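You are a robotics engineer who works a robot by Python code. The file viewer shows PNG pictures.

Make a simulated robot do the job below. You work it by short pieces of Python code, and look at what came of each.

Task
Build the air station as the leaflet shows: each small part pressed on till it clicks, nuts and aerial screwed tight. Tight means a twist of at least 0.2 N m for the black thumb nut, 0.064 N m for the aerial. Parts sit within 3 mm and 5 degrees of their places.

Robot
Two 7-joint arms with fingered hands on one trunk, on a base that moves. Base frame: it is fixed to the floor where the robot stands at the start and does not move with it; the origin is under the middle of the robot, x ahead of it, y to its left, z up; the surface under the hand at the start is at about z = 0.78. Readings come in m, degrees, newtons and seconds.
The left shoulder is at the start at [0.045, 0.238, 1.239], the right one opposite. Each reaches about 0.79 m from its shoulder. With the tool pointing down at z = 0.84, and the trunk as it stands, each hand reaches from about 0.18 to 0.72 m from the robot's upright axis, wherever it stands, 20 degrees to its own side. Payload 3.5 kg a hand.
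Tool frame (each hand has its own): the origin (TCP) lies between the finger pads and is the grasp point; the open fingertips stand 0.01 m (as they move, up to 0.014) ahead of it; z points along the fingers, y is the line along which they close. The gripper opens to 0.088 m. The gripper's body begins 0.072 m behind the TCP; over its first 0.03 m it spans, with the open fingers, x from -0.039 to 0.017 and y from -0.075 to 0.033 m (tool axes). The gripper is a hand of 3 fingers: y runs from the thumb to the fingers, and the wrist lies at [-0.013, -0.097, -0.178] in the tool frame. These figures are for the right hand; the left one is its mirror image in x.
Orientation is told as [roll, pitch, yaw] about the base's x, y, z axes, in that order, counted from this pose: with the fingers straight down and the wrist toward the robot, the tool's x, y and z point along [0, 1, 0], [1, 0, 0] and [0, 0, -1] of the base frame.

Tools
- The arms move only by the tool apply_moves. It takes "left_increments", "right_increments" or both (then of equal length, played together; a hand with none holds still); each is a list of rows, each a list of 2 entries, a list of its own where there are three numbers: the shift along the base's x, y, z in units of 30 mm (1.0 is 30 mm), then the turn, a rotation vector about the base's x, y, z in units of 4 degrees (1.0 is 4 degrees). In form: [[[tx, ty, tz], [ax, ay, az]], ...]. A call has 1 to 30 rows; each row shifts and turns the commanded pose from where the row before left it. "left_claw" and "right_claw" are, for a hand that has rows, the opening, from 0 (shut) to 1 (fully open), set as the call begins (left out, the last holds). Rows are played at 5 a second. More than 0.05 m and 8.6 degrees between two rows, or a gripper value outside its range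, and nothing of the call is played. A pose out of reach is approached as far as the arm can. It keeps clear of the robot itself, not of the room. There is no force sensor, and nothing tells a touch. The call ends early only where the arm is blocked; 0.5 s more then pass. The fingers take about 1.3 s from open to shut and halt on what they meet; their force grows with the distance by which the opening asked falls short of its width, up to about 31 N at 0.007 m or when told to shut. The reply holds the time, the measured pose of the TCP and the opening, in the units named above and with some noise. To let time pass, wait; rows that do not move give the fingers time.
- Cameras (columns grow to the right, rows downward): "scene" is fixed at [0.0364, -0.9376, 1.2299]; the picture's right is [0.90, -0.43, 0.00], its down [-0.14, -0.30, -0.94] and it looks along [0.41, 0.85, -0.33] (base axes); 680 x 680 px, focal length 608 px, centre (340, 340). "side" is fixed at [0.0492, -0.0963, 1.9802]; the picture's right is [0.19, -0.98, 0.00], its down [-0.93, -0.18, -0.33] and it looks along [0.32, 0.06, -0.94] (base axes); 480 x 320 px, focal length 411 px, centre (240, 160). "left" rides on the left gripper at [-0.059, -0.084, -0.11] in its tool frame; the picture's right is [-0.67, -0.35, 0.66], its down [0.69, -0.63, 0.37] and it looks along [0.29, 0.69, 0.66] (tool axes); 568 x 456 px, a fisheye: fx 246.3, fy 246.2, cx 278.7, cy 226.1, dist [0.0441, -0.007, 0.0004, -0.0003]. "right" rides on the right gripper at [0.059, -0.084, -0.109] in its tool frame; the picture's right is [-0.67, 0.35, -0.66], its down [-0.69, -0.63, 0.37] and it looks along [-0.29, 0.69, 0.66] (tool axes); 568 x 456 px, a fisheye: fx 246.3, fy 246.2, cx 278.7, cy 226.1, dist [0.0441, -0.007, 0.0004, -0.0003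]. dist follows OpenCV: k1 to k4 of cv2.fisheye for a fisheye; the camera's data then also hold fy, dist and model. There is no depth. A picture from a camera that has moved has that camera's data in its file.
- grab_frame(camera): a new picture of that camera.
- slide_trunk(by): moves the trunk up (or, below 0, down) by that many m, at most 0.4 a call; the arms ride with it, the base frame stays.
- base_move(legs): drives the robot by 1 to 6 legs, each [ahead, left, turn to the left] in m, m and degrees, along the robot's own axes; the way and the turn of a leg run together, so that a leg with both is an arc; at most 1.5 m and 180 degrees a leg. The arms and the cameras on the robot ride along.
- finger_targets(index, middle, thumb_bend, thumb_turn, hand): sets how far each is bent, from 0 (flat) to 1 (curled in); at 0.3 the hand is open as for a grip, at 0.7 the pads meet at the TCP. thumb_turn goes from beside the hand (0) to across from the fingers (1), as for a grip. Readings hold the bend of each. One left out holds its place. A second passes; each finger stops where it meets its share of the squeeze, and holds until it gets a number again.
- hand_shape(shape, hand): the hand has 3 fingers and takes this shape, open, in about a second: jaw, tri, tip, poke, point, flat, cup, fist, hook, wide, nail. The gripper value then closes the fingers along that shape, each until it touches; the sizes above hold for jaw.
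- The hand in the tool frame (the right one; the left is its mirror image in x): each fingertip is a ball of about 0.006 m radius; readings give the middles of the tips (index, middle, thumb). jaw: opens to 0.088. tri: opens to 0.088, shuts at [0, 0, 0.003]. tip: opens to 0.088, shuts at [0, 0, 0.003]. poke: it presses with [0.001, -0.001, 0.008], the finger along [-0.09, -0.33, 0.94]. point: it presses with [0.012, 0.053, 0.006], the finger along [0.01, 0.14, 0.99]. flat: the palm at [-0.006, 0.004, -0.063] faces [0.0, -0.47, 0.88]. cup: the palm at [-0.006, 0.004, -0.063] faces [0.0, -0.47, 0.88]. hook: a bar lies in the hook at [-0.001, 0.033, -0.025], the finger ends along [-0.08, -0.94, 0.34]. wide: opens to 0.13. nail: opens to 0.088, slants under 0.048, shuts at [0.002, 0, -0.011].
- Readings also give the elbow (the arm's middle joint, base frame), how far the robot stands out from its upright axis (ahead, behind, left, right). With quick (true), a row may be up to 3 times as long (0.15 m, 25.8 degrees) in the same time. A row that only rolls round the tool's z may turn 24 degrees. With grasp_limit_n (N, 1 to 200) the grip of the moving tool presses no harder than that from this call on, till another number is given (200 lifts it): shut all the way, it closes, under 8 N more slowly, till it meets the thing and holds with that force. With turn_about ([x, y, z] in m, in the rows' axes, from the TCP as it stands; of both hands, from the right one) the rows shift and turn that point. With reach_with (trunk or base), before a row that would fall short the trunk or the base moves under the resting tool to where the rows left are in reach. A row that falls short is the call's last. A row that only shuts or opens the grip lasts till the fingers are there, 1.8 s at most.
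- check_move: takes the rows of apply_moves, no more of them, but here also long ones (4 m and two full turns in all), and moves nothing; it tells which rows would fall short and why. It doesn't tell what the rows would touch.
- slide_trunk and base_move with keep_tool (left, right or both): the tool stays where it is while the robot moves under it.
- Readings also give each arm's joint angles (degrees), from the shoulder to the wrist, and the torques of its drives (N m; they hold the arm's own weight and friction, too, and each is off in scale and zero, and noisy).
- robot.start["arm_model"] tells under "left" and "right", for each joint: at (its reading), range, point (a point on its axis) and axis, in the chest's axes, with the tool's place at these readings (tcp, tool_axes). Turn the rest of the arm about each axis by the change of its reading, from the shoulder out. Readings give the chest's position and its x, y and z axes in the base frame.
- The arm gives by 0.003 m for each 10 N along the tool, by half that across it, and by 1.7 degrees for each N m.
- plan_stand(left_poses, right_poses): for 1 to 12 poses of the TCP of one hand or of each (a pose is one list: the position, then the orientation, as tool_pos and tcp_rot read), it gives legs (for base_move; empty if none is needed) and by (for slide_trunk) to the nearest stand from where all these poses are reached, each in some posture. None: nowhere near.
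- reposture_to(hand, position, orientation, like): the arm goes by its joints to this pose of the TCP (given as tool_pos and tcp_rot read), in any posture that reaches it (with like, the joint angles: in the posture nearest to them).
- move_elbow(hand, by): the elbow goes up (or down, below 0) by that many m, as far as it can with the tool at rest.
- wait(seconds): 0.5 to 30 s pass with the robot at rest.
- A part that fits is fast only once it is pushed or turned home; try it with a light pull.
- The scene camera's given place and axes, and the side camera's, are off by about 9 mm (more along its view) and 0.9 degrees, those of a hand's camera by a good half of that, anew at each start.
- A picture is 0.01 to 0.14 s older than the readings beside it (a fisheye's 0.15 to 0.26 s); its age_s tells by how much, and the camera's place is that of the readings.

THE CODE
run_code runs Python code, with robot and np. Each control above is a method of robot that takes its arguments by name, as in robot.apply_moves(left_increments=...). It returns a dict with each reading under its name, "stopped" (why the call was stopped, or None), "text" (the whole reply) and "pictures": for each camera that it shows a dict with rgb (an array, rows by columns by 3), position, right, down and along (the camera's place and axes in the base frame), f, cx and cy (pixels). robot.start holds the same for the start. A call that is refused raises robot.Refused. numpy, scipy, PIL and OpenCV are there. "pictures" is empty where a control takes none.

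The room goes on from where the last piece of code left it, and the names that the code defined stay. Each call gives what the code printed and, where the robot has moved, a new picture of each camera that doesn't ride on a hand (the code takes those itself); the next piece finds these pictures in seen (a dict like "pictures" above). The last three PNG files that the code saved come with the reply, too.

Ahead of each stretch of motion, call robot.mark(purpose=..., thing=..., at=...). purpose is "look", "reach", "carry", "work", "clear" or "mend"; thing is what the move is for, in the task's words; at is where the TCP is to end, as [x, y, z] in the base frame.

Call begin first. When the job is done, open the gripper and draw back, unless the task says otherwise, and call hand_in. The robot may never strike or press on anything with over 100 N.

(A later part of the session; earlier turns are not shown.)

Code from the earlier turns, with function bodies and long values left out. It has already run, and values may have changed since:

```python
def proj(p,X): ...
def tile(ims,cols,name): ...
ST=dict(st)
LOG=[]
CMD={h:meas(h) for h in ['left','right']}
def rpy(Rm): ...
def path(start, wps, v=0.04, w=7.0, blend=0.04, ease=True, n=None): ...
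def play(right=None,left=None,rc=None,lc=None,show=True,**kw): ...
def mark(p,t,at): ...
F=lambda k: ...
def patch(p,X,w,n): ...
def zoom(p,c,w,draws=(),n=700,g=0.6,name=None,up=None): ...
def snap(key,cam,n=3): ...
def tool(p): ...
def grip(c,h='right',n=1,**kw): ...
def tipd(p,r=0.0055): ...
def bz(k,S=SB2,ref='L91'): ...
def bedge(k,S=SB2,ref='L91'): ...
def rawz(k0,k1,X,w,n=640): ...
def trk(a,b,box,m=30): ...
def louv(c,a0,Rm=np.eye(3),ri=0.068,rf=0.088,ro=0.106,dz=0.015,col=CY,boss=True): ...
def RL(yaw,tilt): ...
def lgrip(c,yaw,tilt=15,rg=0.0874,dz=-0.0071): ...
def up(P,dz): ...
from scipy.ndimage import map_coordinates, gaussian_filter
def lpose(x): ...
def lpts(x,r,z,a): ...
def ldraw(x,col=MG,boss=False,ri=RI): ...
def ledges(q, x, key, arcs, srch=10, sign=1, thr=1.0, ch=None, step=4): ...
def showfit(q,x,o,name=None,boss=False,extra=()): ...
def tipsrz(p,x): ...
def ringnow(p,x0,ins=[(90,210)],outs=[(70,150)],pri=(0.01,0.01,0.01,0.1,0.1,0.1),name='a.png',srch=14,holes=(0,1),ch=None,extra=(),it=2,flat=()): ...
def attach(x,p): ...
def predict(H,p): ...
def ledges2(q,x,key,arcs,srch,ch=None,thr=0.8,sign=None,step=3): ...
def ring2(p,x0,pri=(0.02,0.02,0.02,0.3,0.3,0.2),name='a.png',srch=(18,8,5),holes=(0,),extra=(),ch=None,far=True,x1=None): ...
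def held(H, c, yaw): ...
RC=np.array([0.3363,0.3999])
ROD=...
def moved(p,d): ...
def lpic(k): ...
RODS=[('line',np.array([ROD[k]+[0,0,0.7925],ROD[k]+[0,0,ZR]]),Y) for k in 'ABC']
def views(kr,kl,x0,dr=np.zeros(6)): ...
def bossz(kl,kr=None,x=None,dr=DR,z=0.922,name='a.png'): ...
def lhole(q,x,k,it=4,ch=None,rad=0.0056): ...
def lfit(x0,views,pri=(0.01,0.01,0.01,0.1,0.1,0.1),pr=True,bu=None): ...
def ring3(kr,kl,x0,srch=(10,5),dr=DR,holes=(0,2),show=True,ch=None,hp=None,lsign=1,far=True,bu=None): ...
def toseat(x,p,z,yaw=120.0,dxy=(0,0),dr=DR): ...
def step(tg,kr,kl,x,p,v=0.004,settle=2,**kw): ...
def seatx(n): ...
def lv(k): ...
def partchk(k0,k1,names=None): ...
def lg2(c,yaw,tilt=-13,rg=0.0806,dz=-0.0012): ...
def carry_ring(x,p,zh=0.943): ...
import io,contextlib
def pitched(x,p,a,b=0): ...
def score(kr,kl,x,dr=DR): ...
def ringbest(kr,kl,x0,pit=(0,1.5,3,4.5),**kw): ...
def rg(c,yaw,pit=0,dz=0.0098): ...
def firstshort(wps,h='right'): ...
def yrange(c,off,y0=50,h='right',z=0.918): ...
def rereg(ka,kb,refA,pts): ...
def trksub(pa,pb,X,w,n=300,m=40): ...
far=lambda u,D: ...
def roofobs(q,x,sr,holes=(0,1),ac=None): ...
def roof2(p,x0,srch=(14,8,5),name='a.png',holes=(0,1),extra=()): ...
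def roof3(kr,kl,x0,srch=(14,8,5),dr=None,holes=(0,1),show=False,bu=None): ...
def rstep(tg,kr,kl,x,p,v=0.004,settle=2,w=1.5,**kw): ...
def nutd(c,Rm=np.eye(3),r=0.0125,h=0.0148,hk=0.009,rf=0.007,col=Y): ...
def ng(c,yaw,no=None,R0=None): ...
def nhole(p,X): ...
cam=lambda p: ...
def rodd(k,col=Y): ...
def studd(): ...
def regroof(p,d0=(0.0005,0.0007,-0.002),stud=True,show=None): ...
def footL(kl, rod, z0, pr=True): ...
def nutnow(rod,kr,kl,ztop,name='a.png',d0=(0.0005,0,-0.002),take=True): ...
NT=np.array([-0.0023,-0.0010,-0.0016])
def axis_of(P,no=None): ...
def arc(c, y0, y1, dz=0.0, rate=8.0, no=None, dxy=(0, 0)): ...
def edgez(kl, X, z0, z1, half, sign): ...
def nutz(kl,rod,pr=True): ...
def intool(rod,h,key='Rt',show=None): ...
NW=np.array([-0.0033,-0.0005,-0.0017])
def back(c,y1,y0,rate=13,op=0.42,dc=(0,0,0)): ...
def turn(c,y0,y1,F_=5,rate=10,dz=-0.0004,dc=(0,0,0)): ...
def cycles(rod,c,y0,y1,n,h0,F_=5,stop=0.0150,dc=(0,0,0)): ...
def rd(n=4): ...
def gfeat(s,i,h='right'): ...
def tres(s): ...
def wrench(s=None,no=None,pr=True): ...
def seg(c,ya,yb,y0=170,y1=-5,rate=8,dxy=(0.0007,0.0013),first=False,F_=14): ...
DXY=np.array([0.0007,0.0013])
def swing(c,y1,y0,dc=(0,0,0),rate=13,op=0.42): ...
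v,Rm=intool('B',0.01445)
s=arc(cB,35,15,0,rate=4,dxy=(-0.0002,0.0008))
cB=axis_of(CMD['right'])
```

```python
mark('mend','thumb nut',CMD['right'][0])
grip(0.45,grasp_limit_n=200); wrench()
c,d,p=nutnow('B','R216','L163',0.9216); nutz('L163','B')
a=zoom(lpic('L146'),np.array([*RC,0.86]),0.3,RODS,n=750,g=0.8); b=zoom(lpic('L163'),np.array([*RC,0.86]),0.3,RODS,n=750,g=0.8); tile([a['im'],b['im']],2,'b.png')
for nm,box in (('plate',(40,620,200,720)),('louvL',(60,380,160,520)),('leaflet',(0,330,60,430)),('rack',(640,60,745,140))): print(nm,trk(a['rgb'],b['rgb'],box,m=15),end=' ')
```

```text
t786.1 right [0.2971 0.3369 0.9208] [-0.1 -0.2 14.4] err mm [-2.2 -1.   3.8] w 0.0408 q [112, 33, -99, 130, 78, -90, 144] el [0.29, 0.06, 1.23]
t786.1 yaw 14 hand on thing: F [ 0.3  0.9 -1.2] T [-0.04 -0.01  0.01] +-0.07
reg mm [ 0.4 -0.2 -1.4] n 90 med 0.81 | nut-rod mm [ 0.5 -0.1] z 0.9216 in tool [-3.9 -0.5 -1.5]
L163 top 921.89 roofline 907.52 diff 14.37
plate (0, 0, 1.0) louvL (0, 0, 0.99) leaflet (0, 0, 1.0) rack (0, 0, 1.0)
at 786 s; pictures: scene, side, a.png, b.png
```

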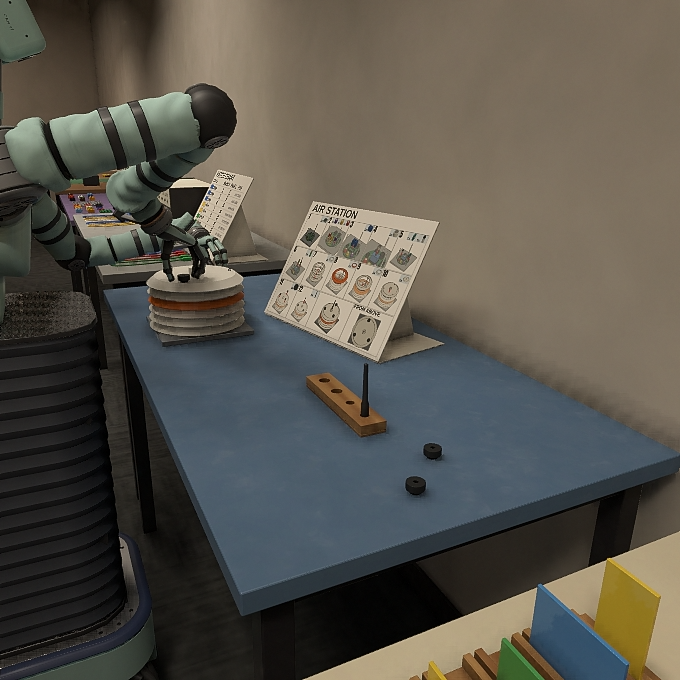

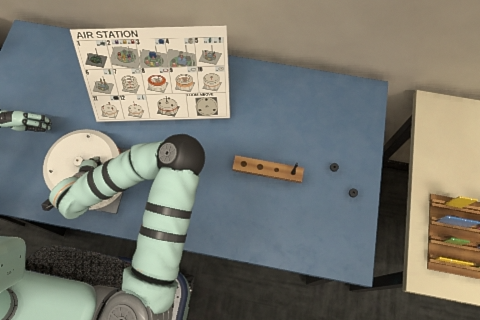

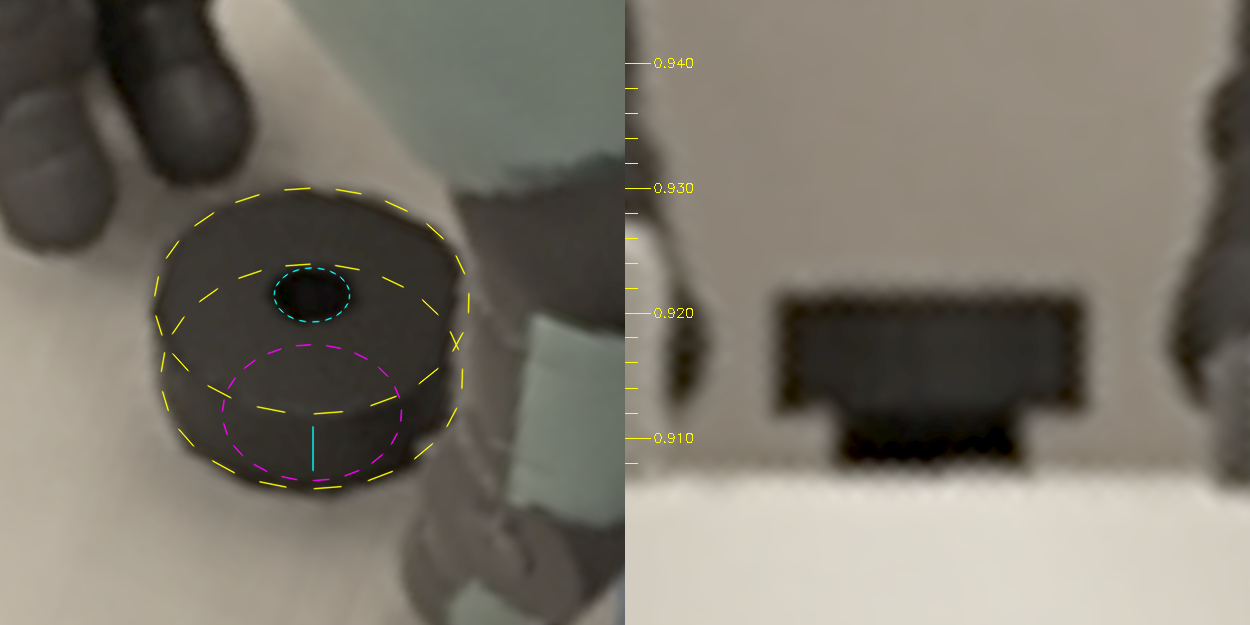

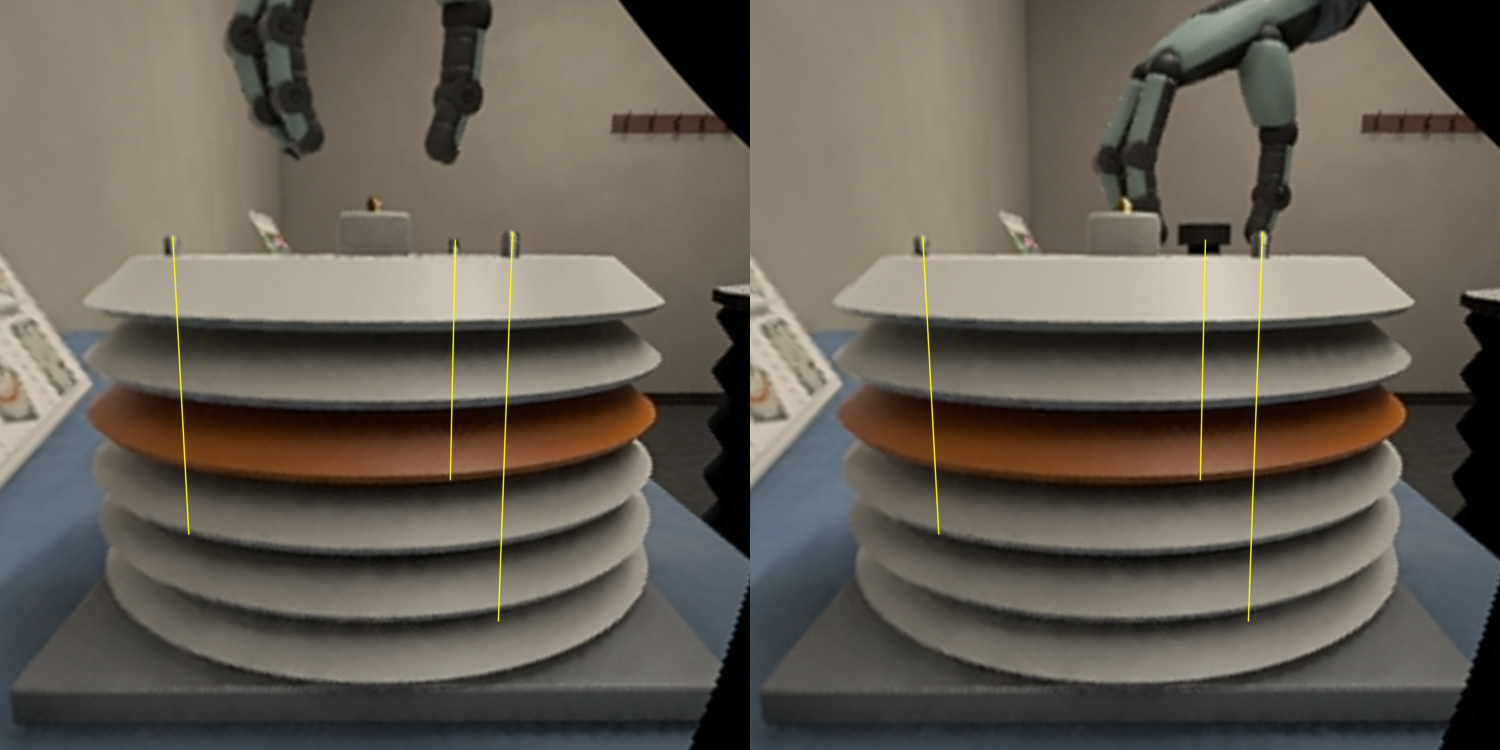

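```python
for k in ('L146','L154','L158','L160','L161','L163'):
    top=edgez(k,ROD['B'],0.918,0.929,np.linspace(-0.007,0.007,15),1)
    roof=edgez(k,np.array([0.375,0.40,0]),0.904,0.911,np.linspace(-0.01,0.01,15),-1)
    plate=edgez(k,np.array([0.336,0.499,0]),0.788,0.797,np.linspace(-0.08,0.08,81),1)
    skirt=edgez(k,np.array([0.336,0.504,0]),0.889,0.896,np.linspace(-0.01,0.01,21),1)
    sk3=edgez(k,np.array([0.336,0.504,0]),0.8325,0.839,np.linspace(-0.01,0.01,21),1)
    rack=edgez(k,np.array([0.25,0.40,0]),0.953,0.962,np.linspace(-0.01,0.01,15),-1)
    print(k,np.round(np.array([top,roof,skirt,sk3,plate,rack])*1000,2))
```

```text
L146 [923.05 907.68 892.36 834.36 790.13 953.04]
L154 [925.88 907.72 892.31 834.26 790.1  953.05]
L158 [922.7  907.78 892.43 834.51 790.28 953.08]
L160 [922.27 907.82 892.61 834.7  793.92 953.05]
L161 [921.49 907.35 892.42 834.7  793.98 953.05]
L163 [921.89 907.52 892.28 834.29 793.54 953.06]
at 786 s; pictures: none, as the robot has not moved
```

```python
NT0=NT.copy()
c_ax=axis_of(CMD['right'])+CMD['right'][1]@np.array([-0.0016,0.0,0.0])*0  # present axis in command terms
v=np.array([-3.9,-0.5,-1.5])/1000; want=np.array([-1.6,-0.6,-2.0])/1000
# the nut's axis in command terms: where it sits now, less the camera's 1 mm bias in tool x
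bias=np.array([0.001,0,0]); cB=CMD['right'][0]+CMD['right'][1]@(v+bias); NT=want+bias; print(cB,NT)
s=path(CMD['right'],[ng(cB,35,NT)],v=0.003,w=6); play(right=s+[s[-1]]*2); v,Rm=intool('B',0.0142)
if np.abs(v-want).max()<0.0013:
    mark('work','thumb nut',CMD['right'][0]); grip(0.0,grasp_limit_n=20); wrench(); print(ST['right_fingertips']); v,Rm=intool('B',0.0142)
```

```text
[0.2996 0.335  0.9185] [-0.0006 -0.0006 -0.002 ]
t787.8 right [0.2964 0.3341 0.9201] [ 0.2  0.1 34.4] err mm [-3.3 -1.7  3.6] w 0.0401 q [106, 41, -97, 131, 67, -75, 116] el [0.29, 0.01, 1.22]
reg mm [ 0.5 -0.3 -1.4] n 94 med 0.62 | nut-rod [ 0.1 -0.3] in tool [-1.8 -1.1 -2.5]
t789.1 right [0.2969 0.3344 0.9202] [ 0.2  0.1 34.4] err mm [-2.8 -1.4  3.7] w 0.0186 q [106, 41, -97, 131, 67, -75, 116] el [0.29, 0.01, 1.22]
t789.1 yaw 34 hand on thing: F [-0.8 -0.7 -0. ] T [-0.02 -0.01 -0.07] +-0.07
[[0.0067, 0.0128, 0.0042], [-0.0089, 0.0143, 0.0028], [0.0002, -0.0194, 0.0026]]
reg mm [ 0.6 -0.4 -1.3] n 91 med 0.57 | nut-rod [ 0.1 -0.4] in tool [-1.8 -1.7 -2.3]
at 789 s; pictures: scene, side
```

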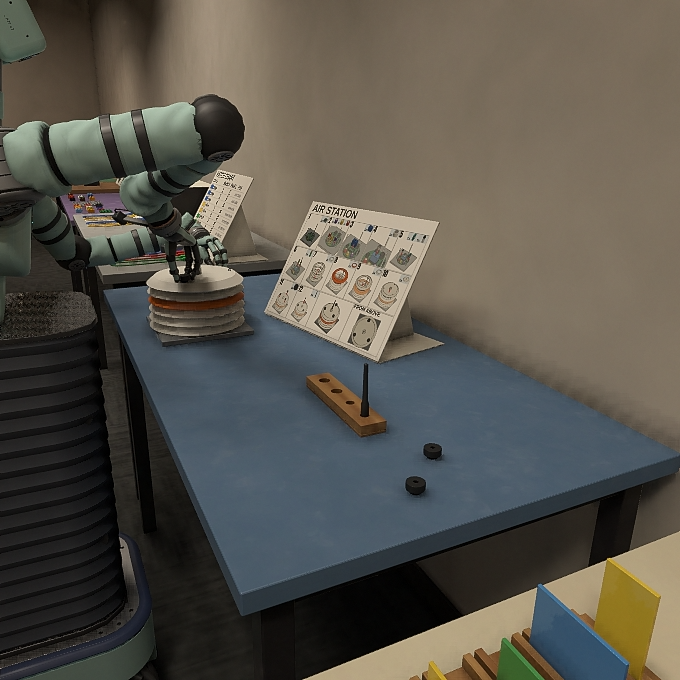

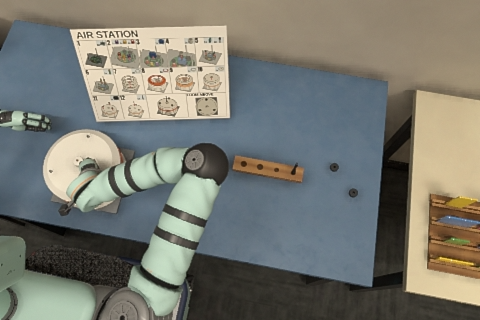

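```python
def twist(c,y,ymin,goal=0.34,st=5,fmax=6.5):
    out=[]
    while y-st>=ymin:
        play(right=[ng(c,y-st*0.6,NT),ng(c,y-st,NT)],show=False); y-=st; w=wrench(); out.append(w[5]); print('   ',ST['right_fingertips'])
        if w[5]<-goal or np.hypot(*w[:2])>fmax or ST.get('stopped'): break
    return y,out
yB,o=twist(cB,35,-5); c,d,p=nutnow('B','R217','L164',0.9216); nutz('L164','B')
```

```text
t790.0 yaw 30 hand on thing: F [ 1.5 -2.5  0.1] T [ 0.02 -0.06 -0.05] +-0.07
    [[0.0065, 0.0114, 0.0042], [-0.0089, 0.013, 0.0025], [-0.0008, -0.0179, 0.0025]]
t790.9 yaw 25 hand on thing: F [ 0.3 -4.4  0.2] T [-0.   -0.05 -0.19] +-0.07
    [[0.0065, 0.0114, 0.0042], [-0.0084, 0.0132, 0.0034], [-0.0027, -0.0186, 0.0019]]
t791.7 yaw 20 hand on thing: F [ 0.2 -4.7  0.1] T [-0.05 -0.04 -0.21] +-0.07
    [[0.0023, 0.013, 0.0044], [-0.0088, 0.0137, 0.0031], [-0.0008, -0.0186, 0.0025]]
t792.4 yaw 15 hand on thing: F [-2.2 -6.6  2.1] T [ 0.01 -0.02 -0.2 ] +-0.07
    [[0.0023, 0.013, 0.0044], [-0.0088, 0.0137, 0.0031], [-0.0008, -0.0164, 0.0026]]
reg mm [-1.2  1.  -1.6] n 95 med 0.74 | nut-rod mm [-1.7  0.6] z 0.9216 in tool [-3.7 -1.1 -2. ]
L164 top 921.88 roofline 907.64 diff 14.24
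at 792 s; pictures: scene, side, a.png
```

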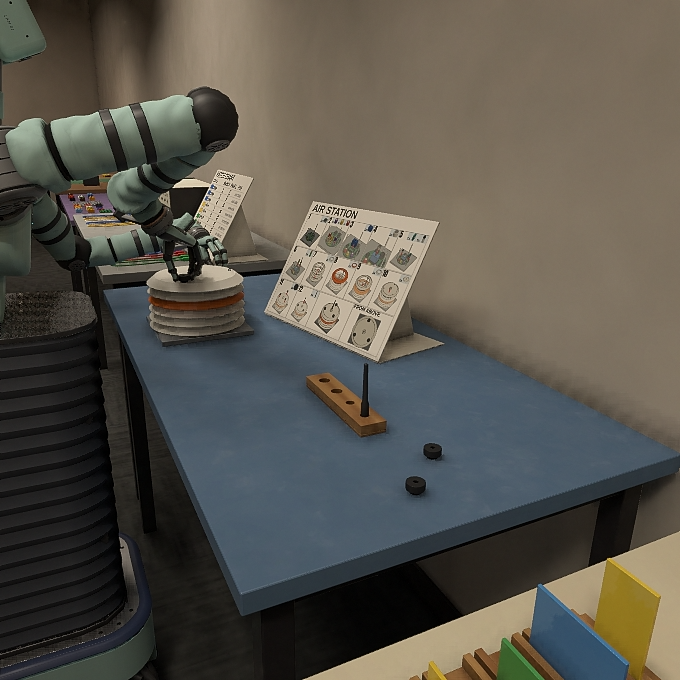

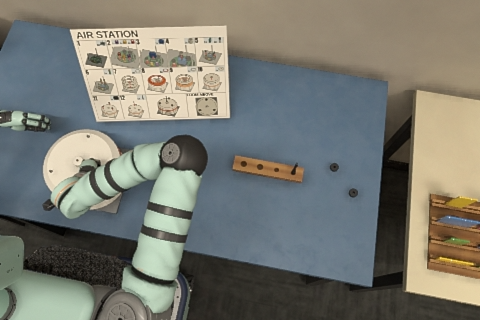

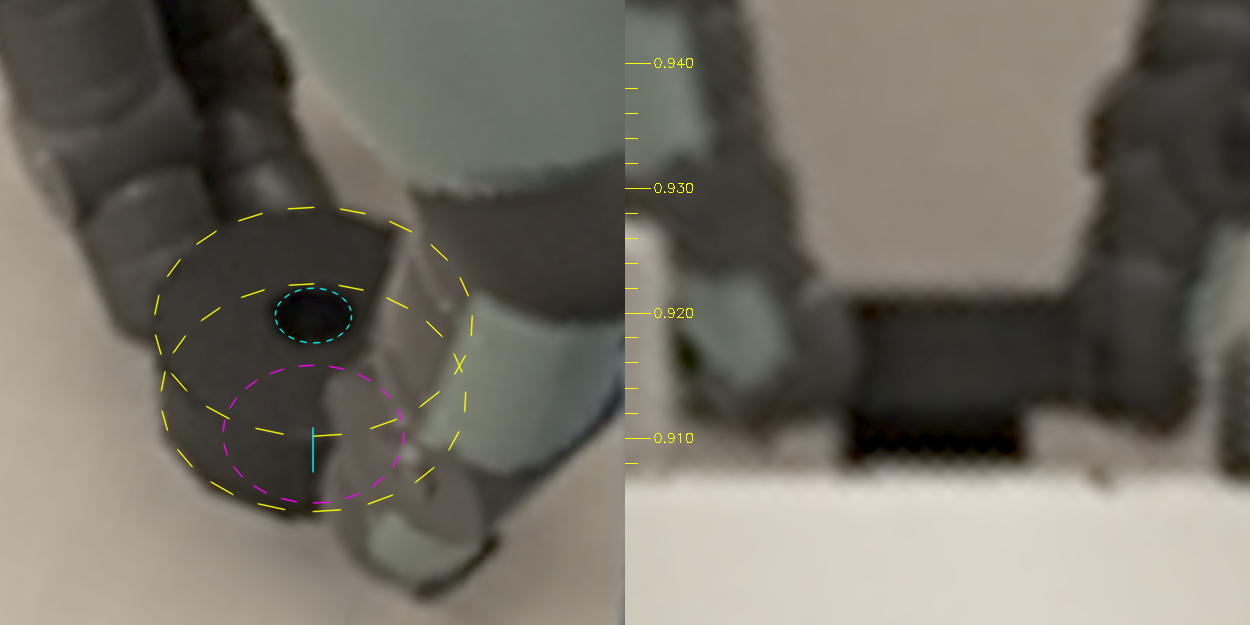

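```python
for s_ in LOG[-8:]: print(s_['time'],tres(s_).round(2))
snap('R218','right'); ims=[]
for k in ('R211','R213','R214','R216','R217','R218'):
    p=F(k); d=regroof(p); pp=moved(p,d); c=nhole(pp,np.r_[ROD['B'][:2],0.9218]); print(k,rpy(tool(p)[1]).round(1))
    im=patch(pp,c,0.05,500).astype(np.float32); im=(255*(im/255)**0.5).astype(np.uint8); ims.append(im)
tile(ims,3,'a.png')
```

```text
782.0 [-0.58  1.05 -2.59  2.25  1.62 -0.79 -0.34]
786.1 [-0.61 -0.56  0.1  -0.21  0.    0.04 -0.01]
787.8 [-0.24  0.36 -0.14 -0.31  0.02 -0.02  0.02]
789.1 [-0.48 -0.15 -0.12  0.29  0.2   0.    0.03]
790.0 [-0.12  1.03 -0.8  -0.28 -0.04 -0.54 -0.04]
790.9 [-0.61  1.11 -1.28  0.06  0.41 -0.56  0.01]
791.7 [-1.19  0.82 -1.11 -0.11  0.59 -0.58 -0.01]
792.4 [-0.82  1.32 -1.29  1.05  0.88 -0.36 -0.02]
reg mm [ 2.7 -1.7 -1.4] n 80 med 0.62 | R211 [ -0.   -0.  169.8]
reg mm [ 1.2 -0.8 -0.9] n 90 med 0.71 | R213 [ 0.3 -0.2 -5.3]
reg mm [-1.4  0.4 -2.4] n 94 med 0.62 | R214 [ 0.5 -0.4 35.1]
reg mm [ 0.4 -0.2 -1.4] n 90 med 0.81 | R216 [-0.2 -0.2 14.5]
reg mm [-1.2  1.  -1.6] n 95 med 0.73 | R217 [ 0.3 -0.3 15. ]
reg mm [-1.2  1.  -1.6] n 96 med 0.75 | R218 [ 0.3 -0.3 15. ]
at 792 s; pictures: a.png
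```

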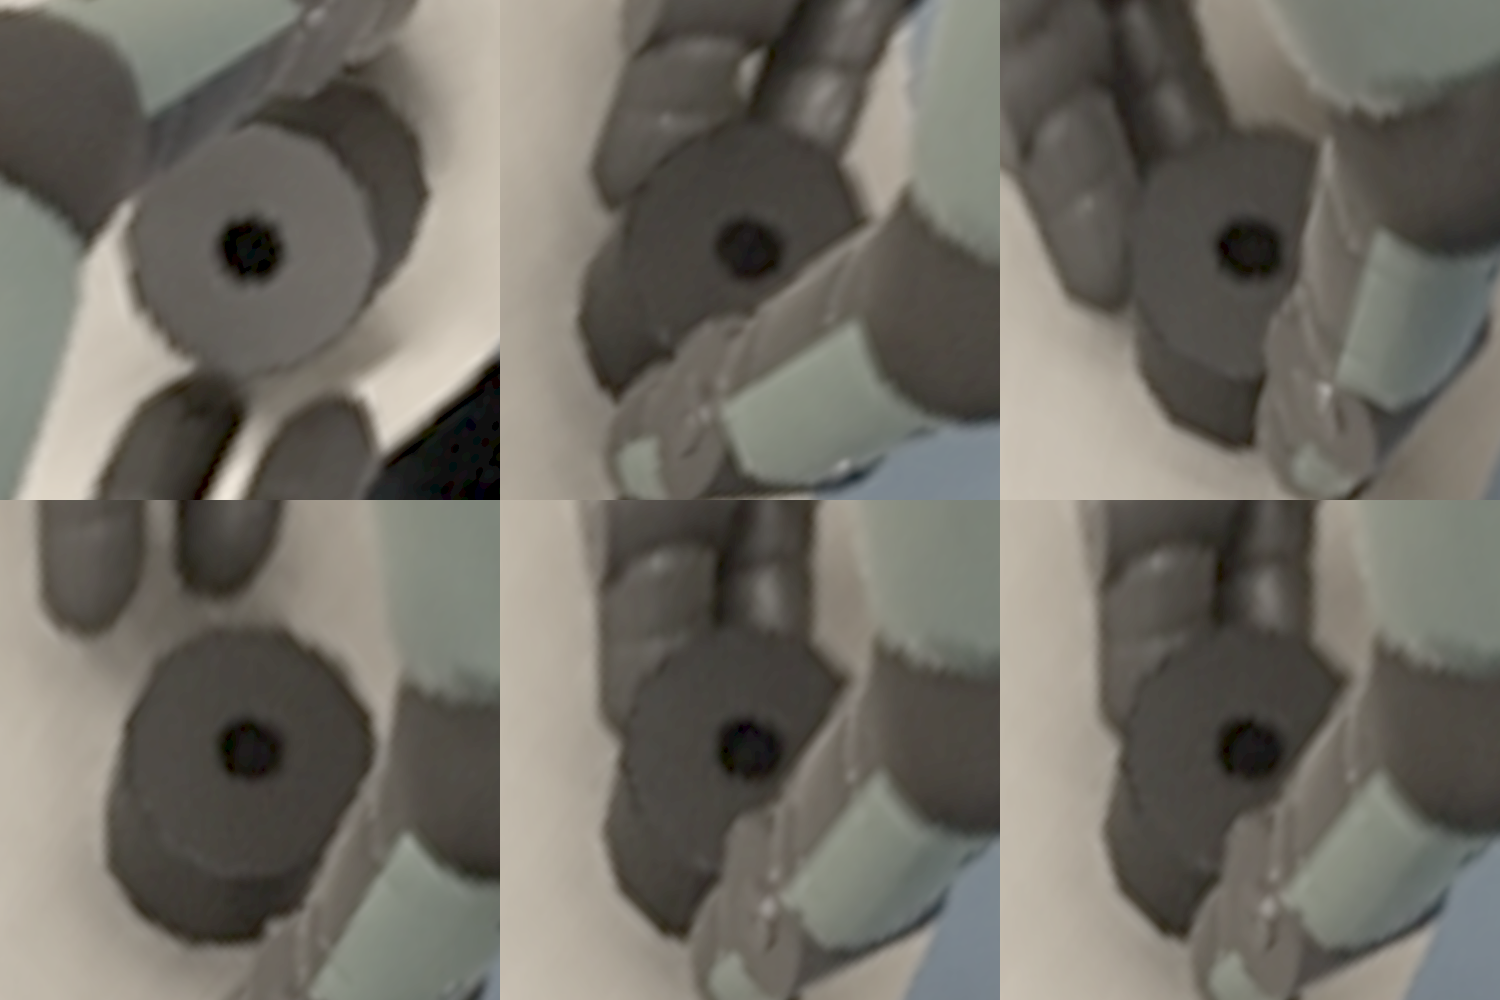

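```python
def nutphase(k,rod,h=0.0142,name=None):
    p=F(k); d=regroof(p); pp=moved(p,d); c=nhole(pp,np.r_[ROD[rod][:2],0.9074+h]); t,Rm=tool(p); v=Rm.T@(c-t-d[:3])
    g=pp['rgb'].astype(float).mean(2); cam=pp['position']-c; a0=np.arctan2(cam[1],cam[0]); A=a0+np.radians(np.arange(-85,-2,1.0)); R_=np.arange(0.0095,0.0155,0.00005)
    P=c+np.array([0,0,-0.009])+R_[None,:,None]*np.stack([np.cos(A),np.sin(A),0*A],1)[:,None]; U=proj(pp,P); V=map_coordinates(g,[U[...,1],U[...,0]],order=3); D=np.gradient(V,axis=1)
    j=D.argmax(1); ok=D.max(1)>0.5*np.percentile(D.max(1),80); r=np.array([((D[i]-0.5*D[i,j[i]]).clip(0)*R_).sum()/(D[i]-0.5*D[i,j[i]]).clip(0).sum() for i in range(len(A))])
    out={}
    for N in (10,12,14,16):
        B=np.stack([np.ones_like(A),np.cos(A),np.sin(A),np.cos(N*A),np.sin(N*A)],1)[ok]; th=np.linalg.lstsq(B,r[ok],rcond=None)[0]; out[N]=(round(np.hypot(*th[3:])*1000,2),round(np.degrees(np.arctan2(th[4],th[3]))/N%(360/N),1))
    print(k,'yaw %.1f'%rpy(Rm)[2],'in tool',(v*1000).round(1),'n',ok.sum(),out); return v
for k in ('R211','R213','R214','R216','R217'): nutphase(k,'B')
```

```text
reg mm [ 2.7 -1.7 -1.4] n 80 med 0.62 | R211 yaw 169.8 in tool [-3.9 -0.2 -1.6] n 67 {10: (np.float64(0.19), np.float64(13.7)), 12: (np.float64(0.21), np.float64(25.8)), 14: (np.float64(0.14), np.float64(9.1)), 16: (np.float64(0.08), np.float64(21.2))}
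reg mm [ 1.2 -0.8 -0.9] n 90 med 0.71 | R213 yaw -5.3 in tool [-4.4 -0.7 -1.2] n 83 {10: (np.float64(0.03), np.float64(29.5)), 12: (np.float64(0.1), np.float64(8.8)), 14: (np.float64(0.12), np.float64(21.0)), 16: (np.float64(0.07), np.float64(6.8))}
reg mm [-1.4  0.4 -2.4] n 94 med 0.62 | R214 yaw 35.1 in tool [-5.6 -1.4 -1.9] n 83 {10: (np.float64(0.18), np.float64(31.2)), 12: (np.float64(0.16), np.float64(19.8)), 14: (np.float64(0.09), np.float64(11.7)), 16: (np.float64(0.01), np.float64(13.8))}
reg mm [ 0.4 -0.2 -1.4] n 90 med 0.81 | R216 yaw 14.5 in tool [-3.9 -0.5 -1.5] n 83 {10: (np.float64(0.15), np.float64(35.3)), 12: (np.float64(0.15), np.float64(17.6)), 14: (np.float64(0.1), np.float64(5.4)), 16: (np.float64(0.02), np.float64(20.5))}
reg mm [-1.2  1.  -1.6] n 95 med 0.73 | R217 yaw 15.0 in tool [-3.7 -1.1 -2. ] n 83 {10: (np.float64(0.08), np.float64(16.2)), 12: (np.float64(0.16), np.float64(3.2)), 14: (np.float64(0.15), np.float64(19.5)), 16: (np.float64(0.03), np.float64(8.9))}
at 792 s; pictures: none, as the robot has not moved
```

```python
def nutphase(k,rod,h=0.0142,pr=True):
    p=F(k)
    with contextlib.redirect_stdout(io.StringIO()): d=regroof(p)
    pp=moved(p,d); c=nhole(pp,np.r_[ROD[rod][:2],0.9074+h]); t,Rm=tool(p); v=Rm.T@(c-t-d[:3])
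    g=pp['rgb'].astype(float).mean(2); cam=pp['position']-c; a0=np.arctan2(cam[1],cam[0]); A=a0+np.radians(np.arange(-85,-2,1.0)); R_=np.arange(0.0095,0.0155,0.00005)
    P=c+np.array([0,0,-0.009])+R_[None,:,None]*np.stack([np.cos(A),np.sin(A),0*A],1)[:,None]; U=proj(pp,P); V=map_coordinates(g,[U[...,1],U[...,0]],order=3); D=np.gradient(V,axis=1)
    j=D.argmax(1); ok=D.max(1)>0.5*np.percentile(D.max(1),80); r=np.array([((D[i]-0.5*D[i,j[i]]).clip(0)*R_).sum()/(D[i]-0.5*D[i,j[i]]).clip(0).sum() for i in range(len(A))])
    B=np.stack([np.ones_like(A),np.cos(A),np.sin(A),np.cos(12*A),np.sin(12*A)],1)[ok]; th=np.linalg.lstsq(B,r[ok],rcond=None)[0]; ph=np.degrees(np.arctan2(th[4],th[3]))/12%30
    if pr: print('    in tool',(v*1000).round(1),'phase %.1f amp %.2f'%(ph,np.hypot(*th[3:])*1000))
    return v,ph
def twist(c,y,ymin,rod,goal=0.32,st=7,fmax=10,xw=-0.0022):
    out=[]; c=np.array(c); dx=0
    while y-st>=ymin:
        c2=c+CMD['right'][1][:,0]*dx
        play(right=[ng((c+c2)/2,y-st*0.6,NT),ng(c2,y-st,NT)],show=False); y-=st; c=c2; w=wrench(); out.append(w[5]); snap('Rt','right'); v,ph=nutphase('Rt',rod)
        dx=float(np.clip(0.6*(v[0]-xw),-0.0008,0.0008))
        if np.mean(out[-2:])<-goal or np.hypot(*w[:2])>fmax or v[0]<-0.005 or ST.get('stopped'): break
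    return c,y,out
print(firstshort([ng(cB,y,NT) for y in (5,-5,-13)]))
cB=cB+CMD['right'][1][:,0]*-0.0006
cB,yB,o=twist(cB,15,-13,'B')
```

```text
(None, '')
t793.2 yaw 8 hand on thing: F [-3.  -3.   0.8] T [-0.05  0.01 -0.18] +-0.07
    in tool [-3.2 -1.5 -2.6] phase 27.2 amp 0.18
t793.9 yaw 1 hand on thing: F [-0.6 -1.5 -1.9] T [-0.02  0.06 -0.03] +-0.07
    in tool [-1.3 -0.8 -2.1] phase 26.4 amp 0.08
t794.5 yaw -6 hand on thing: F [-2.5 -0.6 -0.1] T [ 0.01  0.02 -0.14] +-0.07
    in tool [-2.2 -0.8 -1.6] phase 26.2 amp 0.22
t795.3 yaw -13 hand on thing: F [0.8 0.7 2.5] T [-0.06 -0.02 -0.19] +-0.07
    in tool [ 0.7 -0.1 -1.8] phase 29.7 amp 0.12
at 795 s; pictures: scene, side
```

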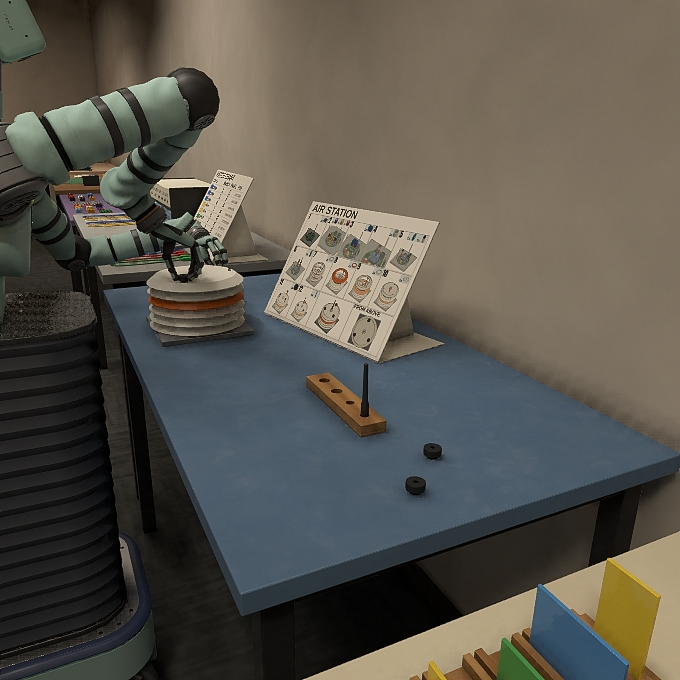

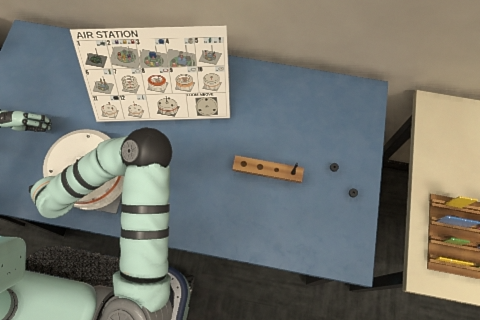

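```python
for s_ in LOG[-10:]: print(s_['time'],tres(s_).round(2),s_['right_fingertips'],s_['right_bend'],s_['right_gripper_width'])
c,d,p=nutnow('B','R219','L165',0.9216); nutz('L165','B')
zoom(F('R219'),tool(p)[0]+[0,0,0.02],0.12,tipd(p),n=1000,g=0.6,name='b.png'); zoom(lpic('L165'),ROD['B']+[0,0,0.95],0.14,(),n=1000,g=0.6,name='c.png')
print(LOG[-1]['text'][:1500])
```

```text
787.8 [-0.24  0.36 -0.14 -0.31  0.02 -0.02  0.02] [[0.0045, 0.0255, 0.0036], [-0.0089, 0.026, 0.0026], [0.0, -0.0263, 0.002]] [0.51, 0.52, 0.51, 1.0] 0.0401
789.1 [-0.48 -0.15 -0.12  0.29  0.2   0.    0.03] [[0.0067, 0.0128, 0.0042], [-0.0089, 0.0143, 0.0028], [0.0002, -0.0194, 0.0026]] [0.63, 0.63, 0.59, 1.0] 0.0186
790.0 [-0.12  1.03 -0.8  -0.28 -0.04 -0.54 -0.04] [[0.0065, 0.0114, 0.0042], [-0.0089, 0.013, 0.0025], [-0.0008, -0.0179, 0.0025]] [0.64, 0.64, 0.6, 1.0] 0.0146
790.9 [-0.61  1.11 -1.28  0.06  0.41 -0.56  0.01] [[0.0065, 0.0114, 0.0042], [-0.0084, 0.0132, 0.0034], [-0.0027, -0.0186, 0.0019]] [0.64, 0.63, 0.6, 1.0] 0.0131
791.7 [-1.19  0.82 -1.11 -0.11  0.59 -0.58 -0.01] [[0.0023, 0.013, 0.0044], [-0.0088, 0.0137, 0.0031], [-0.0008, -0.0186, 0.0025]] [0.63, 0.64, 0.6, 1.0] 0.0142
792.4 [-0.82  1.32 -1.29  1.05  0.88 -0.36 -0.02] [[0.0023, 0.013, 0.0044], [-0.0088, 0.0137, 0.0031], [-0.0008, -0.0164, 0.0026]] [0.63, 0.64, 0.6, 1.0] 0.0141
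793.2 [-0.69 -0.34 -0.47  0.86  0.82  0.13  0.01] [[0.0009, 0.0143, 0.0041], [-0.0088, 0.0137, 0.0031], [0.0, -0.0179, 0.0021]] [0.62, 0.64, 0.6, 1.0] 0.0146
793.9 [-0.69  0.08 -0.85  0.16  0.51  0.2  -0.06] [[0.0039, 0.0132, 0.0037], [-0.0088, 0.0137, 0.0031], [-0.0022, -0.0174, 0.0021]] [0.62, 0.64, 0.6, 1.0] 0.0144
794.5 [-0.44 -0.35 -0.09  0.76  0.49  0.38  0.06] [[0.0039, 0.0132, 0.0037], [-0.0088, 0.0137, 0.0031], [-0.0039, -0.0172, 0.0017]] [0.63, 0.63, 0.6, 1.0] 0.0143
795.3 [ 1.32  0.03  0.54 -0.91 -0.2  -0.26  0.17] [[0.0127, 0.0107, 0.004], [-0.0099, 0.0121, 0.0036], [-0.003, -0.0162, 0.0017]] [0.64, 0.65, 0.6, 1.0] 0.0124
reg mm [ 0.5 -1.7 -1.5] n 104 med 0.88 | nut-rod mm [ 0.4 -0.7] z 0.9216 in tool [ 0.7 -0.  -1.7]
L165 top 921.78 roofline 907.42 diff 14.36
time: 795.3
left_tool_pos: [0.4253, 0.5427, 0.8806]
left_tcp_rot: [0.0, -40.1, -75.0]
left_gripper_width: 0.0173
left_shape: jaw
left_bend: [0.62, 0.62, 0.62, 1.0]
left_fingertips: [[-0.0049, 0.015, 0.0033], [0.0096, 0.0149, 0.0033], [0.0002, -0.0159, 0.003]]
left_joint angles: [24.8, 37.6, 2.1, 85.9, 136.4, -90.1, -46.2]
left_joint torques: [7.53, 6.97, 5.5, 2.56, 0.42, 0.19, -0.12]
left_elbow: [0.1021, 0.7269, 0.9154]
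right_tool_pos: [0.2967, 0.3325, 0.9202]
right_tcp_rot: [0.2, -0.2, -13.4]
right_gripper_width: 0.0124
right_shape: jaw
right_bend: [0.64, 0.65, 0.6, 1.0]
right_fingertips: [[0.0127, 0.0107, 0.004], [-0.0099, 0.0121, 0.0036], [-0.003, -0.0162, 0.0017]]
right_joint angles: [120.1, 23.6, -102.2, 123.1, 98.7, -99.9, 172.5]
right_joint torques: [11.71, 3.43, 3.69, -1.1, -0.43, -0.6, 0.17]
right_elbow: [0.2852, 0.1209, 1.2597]
right joints allow a turn about the tool's z of: [0.0, -90.0]
trunk travel left (down, up): [-0.219, 0.235]
robot x, y, heading: [-0.078, 0.3158, -0.3]
stands out: [0.523, 0.23, 0.484, 0.298]
chest position: [-0.0576, 0.3144, 1.1401]
chest axes: [[0.9883, -0.0039, -0.1524], [0.0038, 1.0, -0.0007], [0.1524, 0.0001, 0.9883]]
at 795 s; pictures: a.png, b.png, c.png
```

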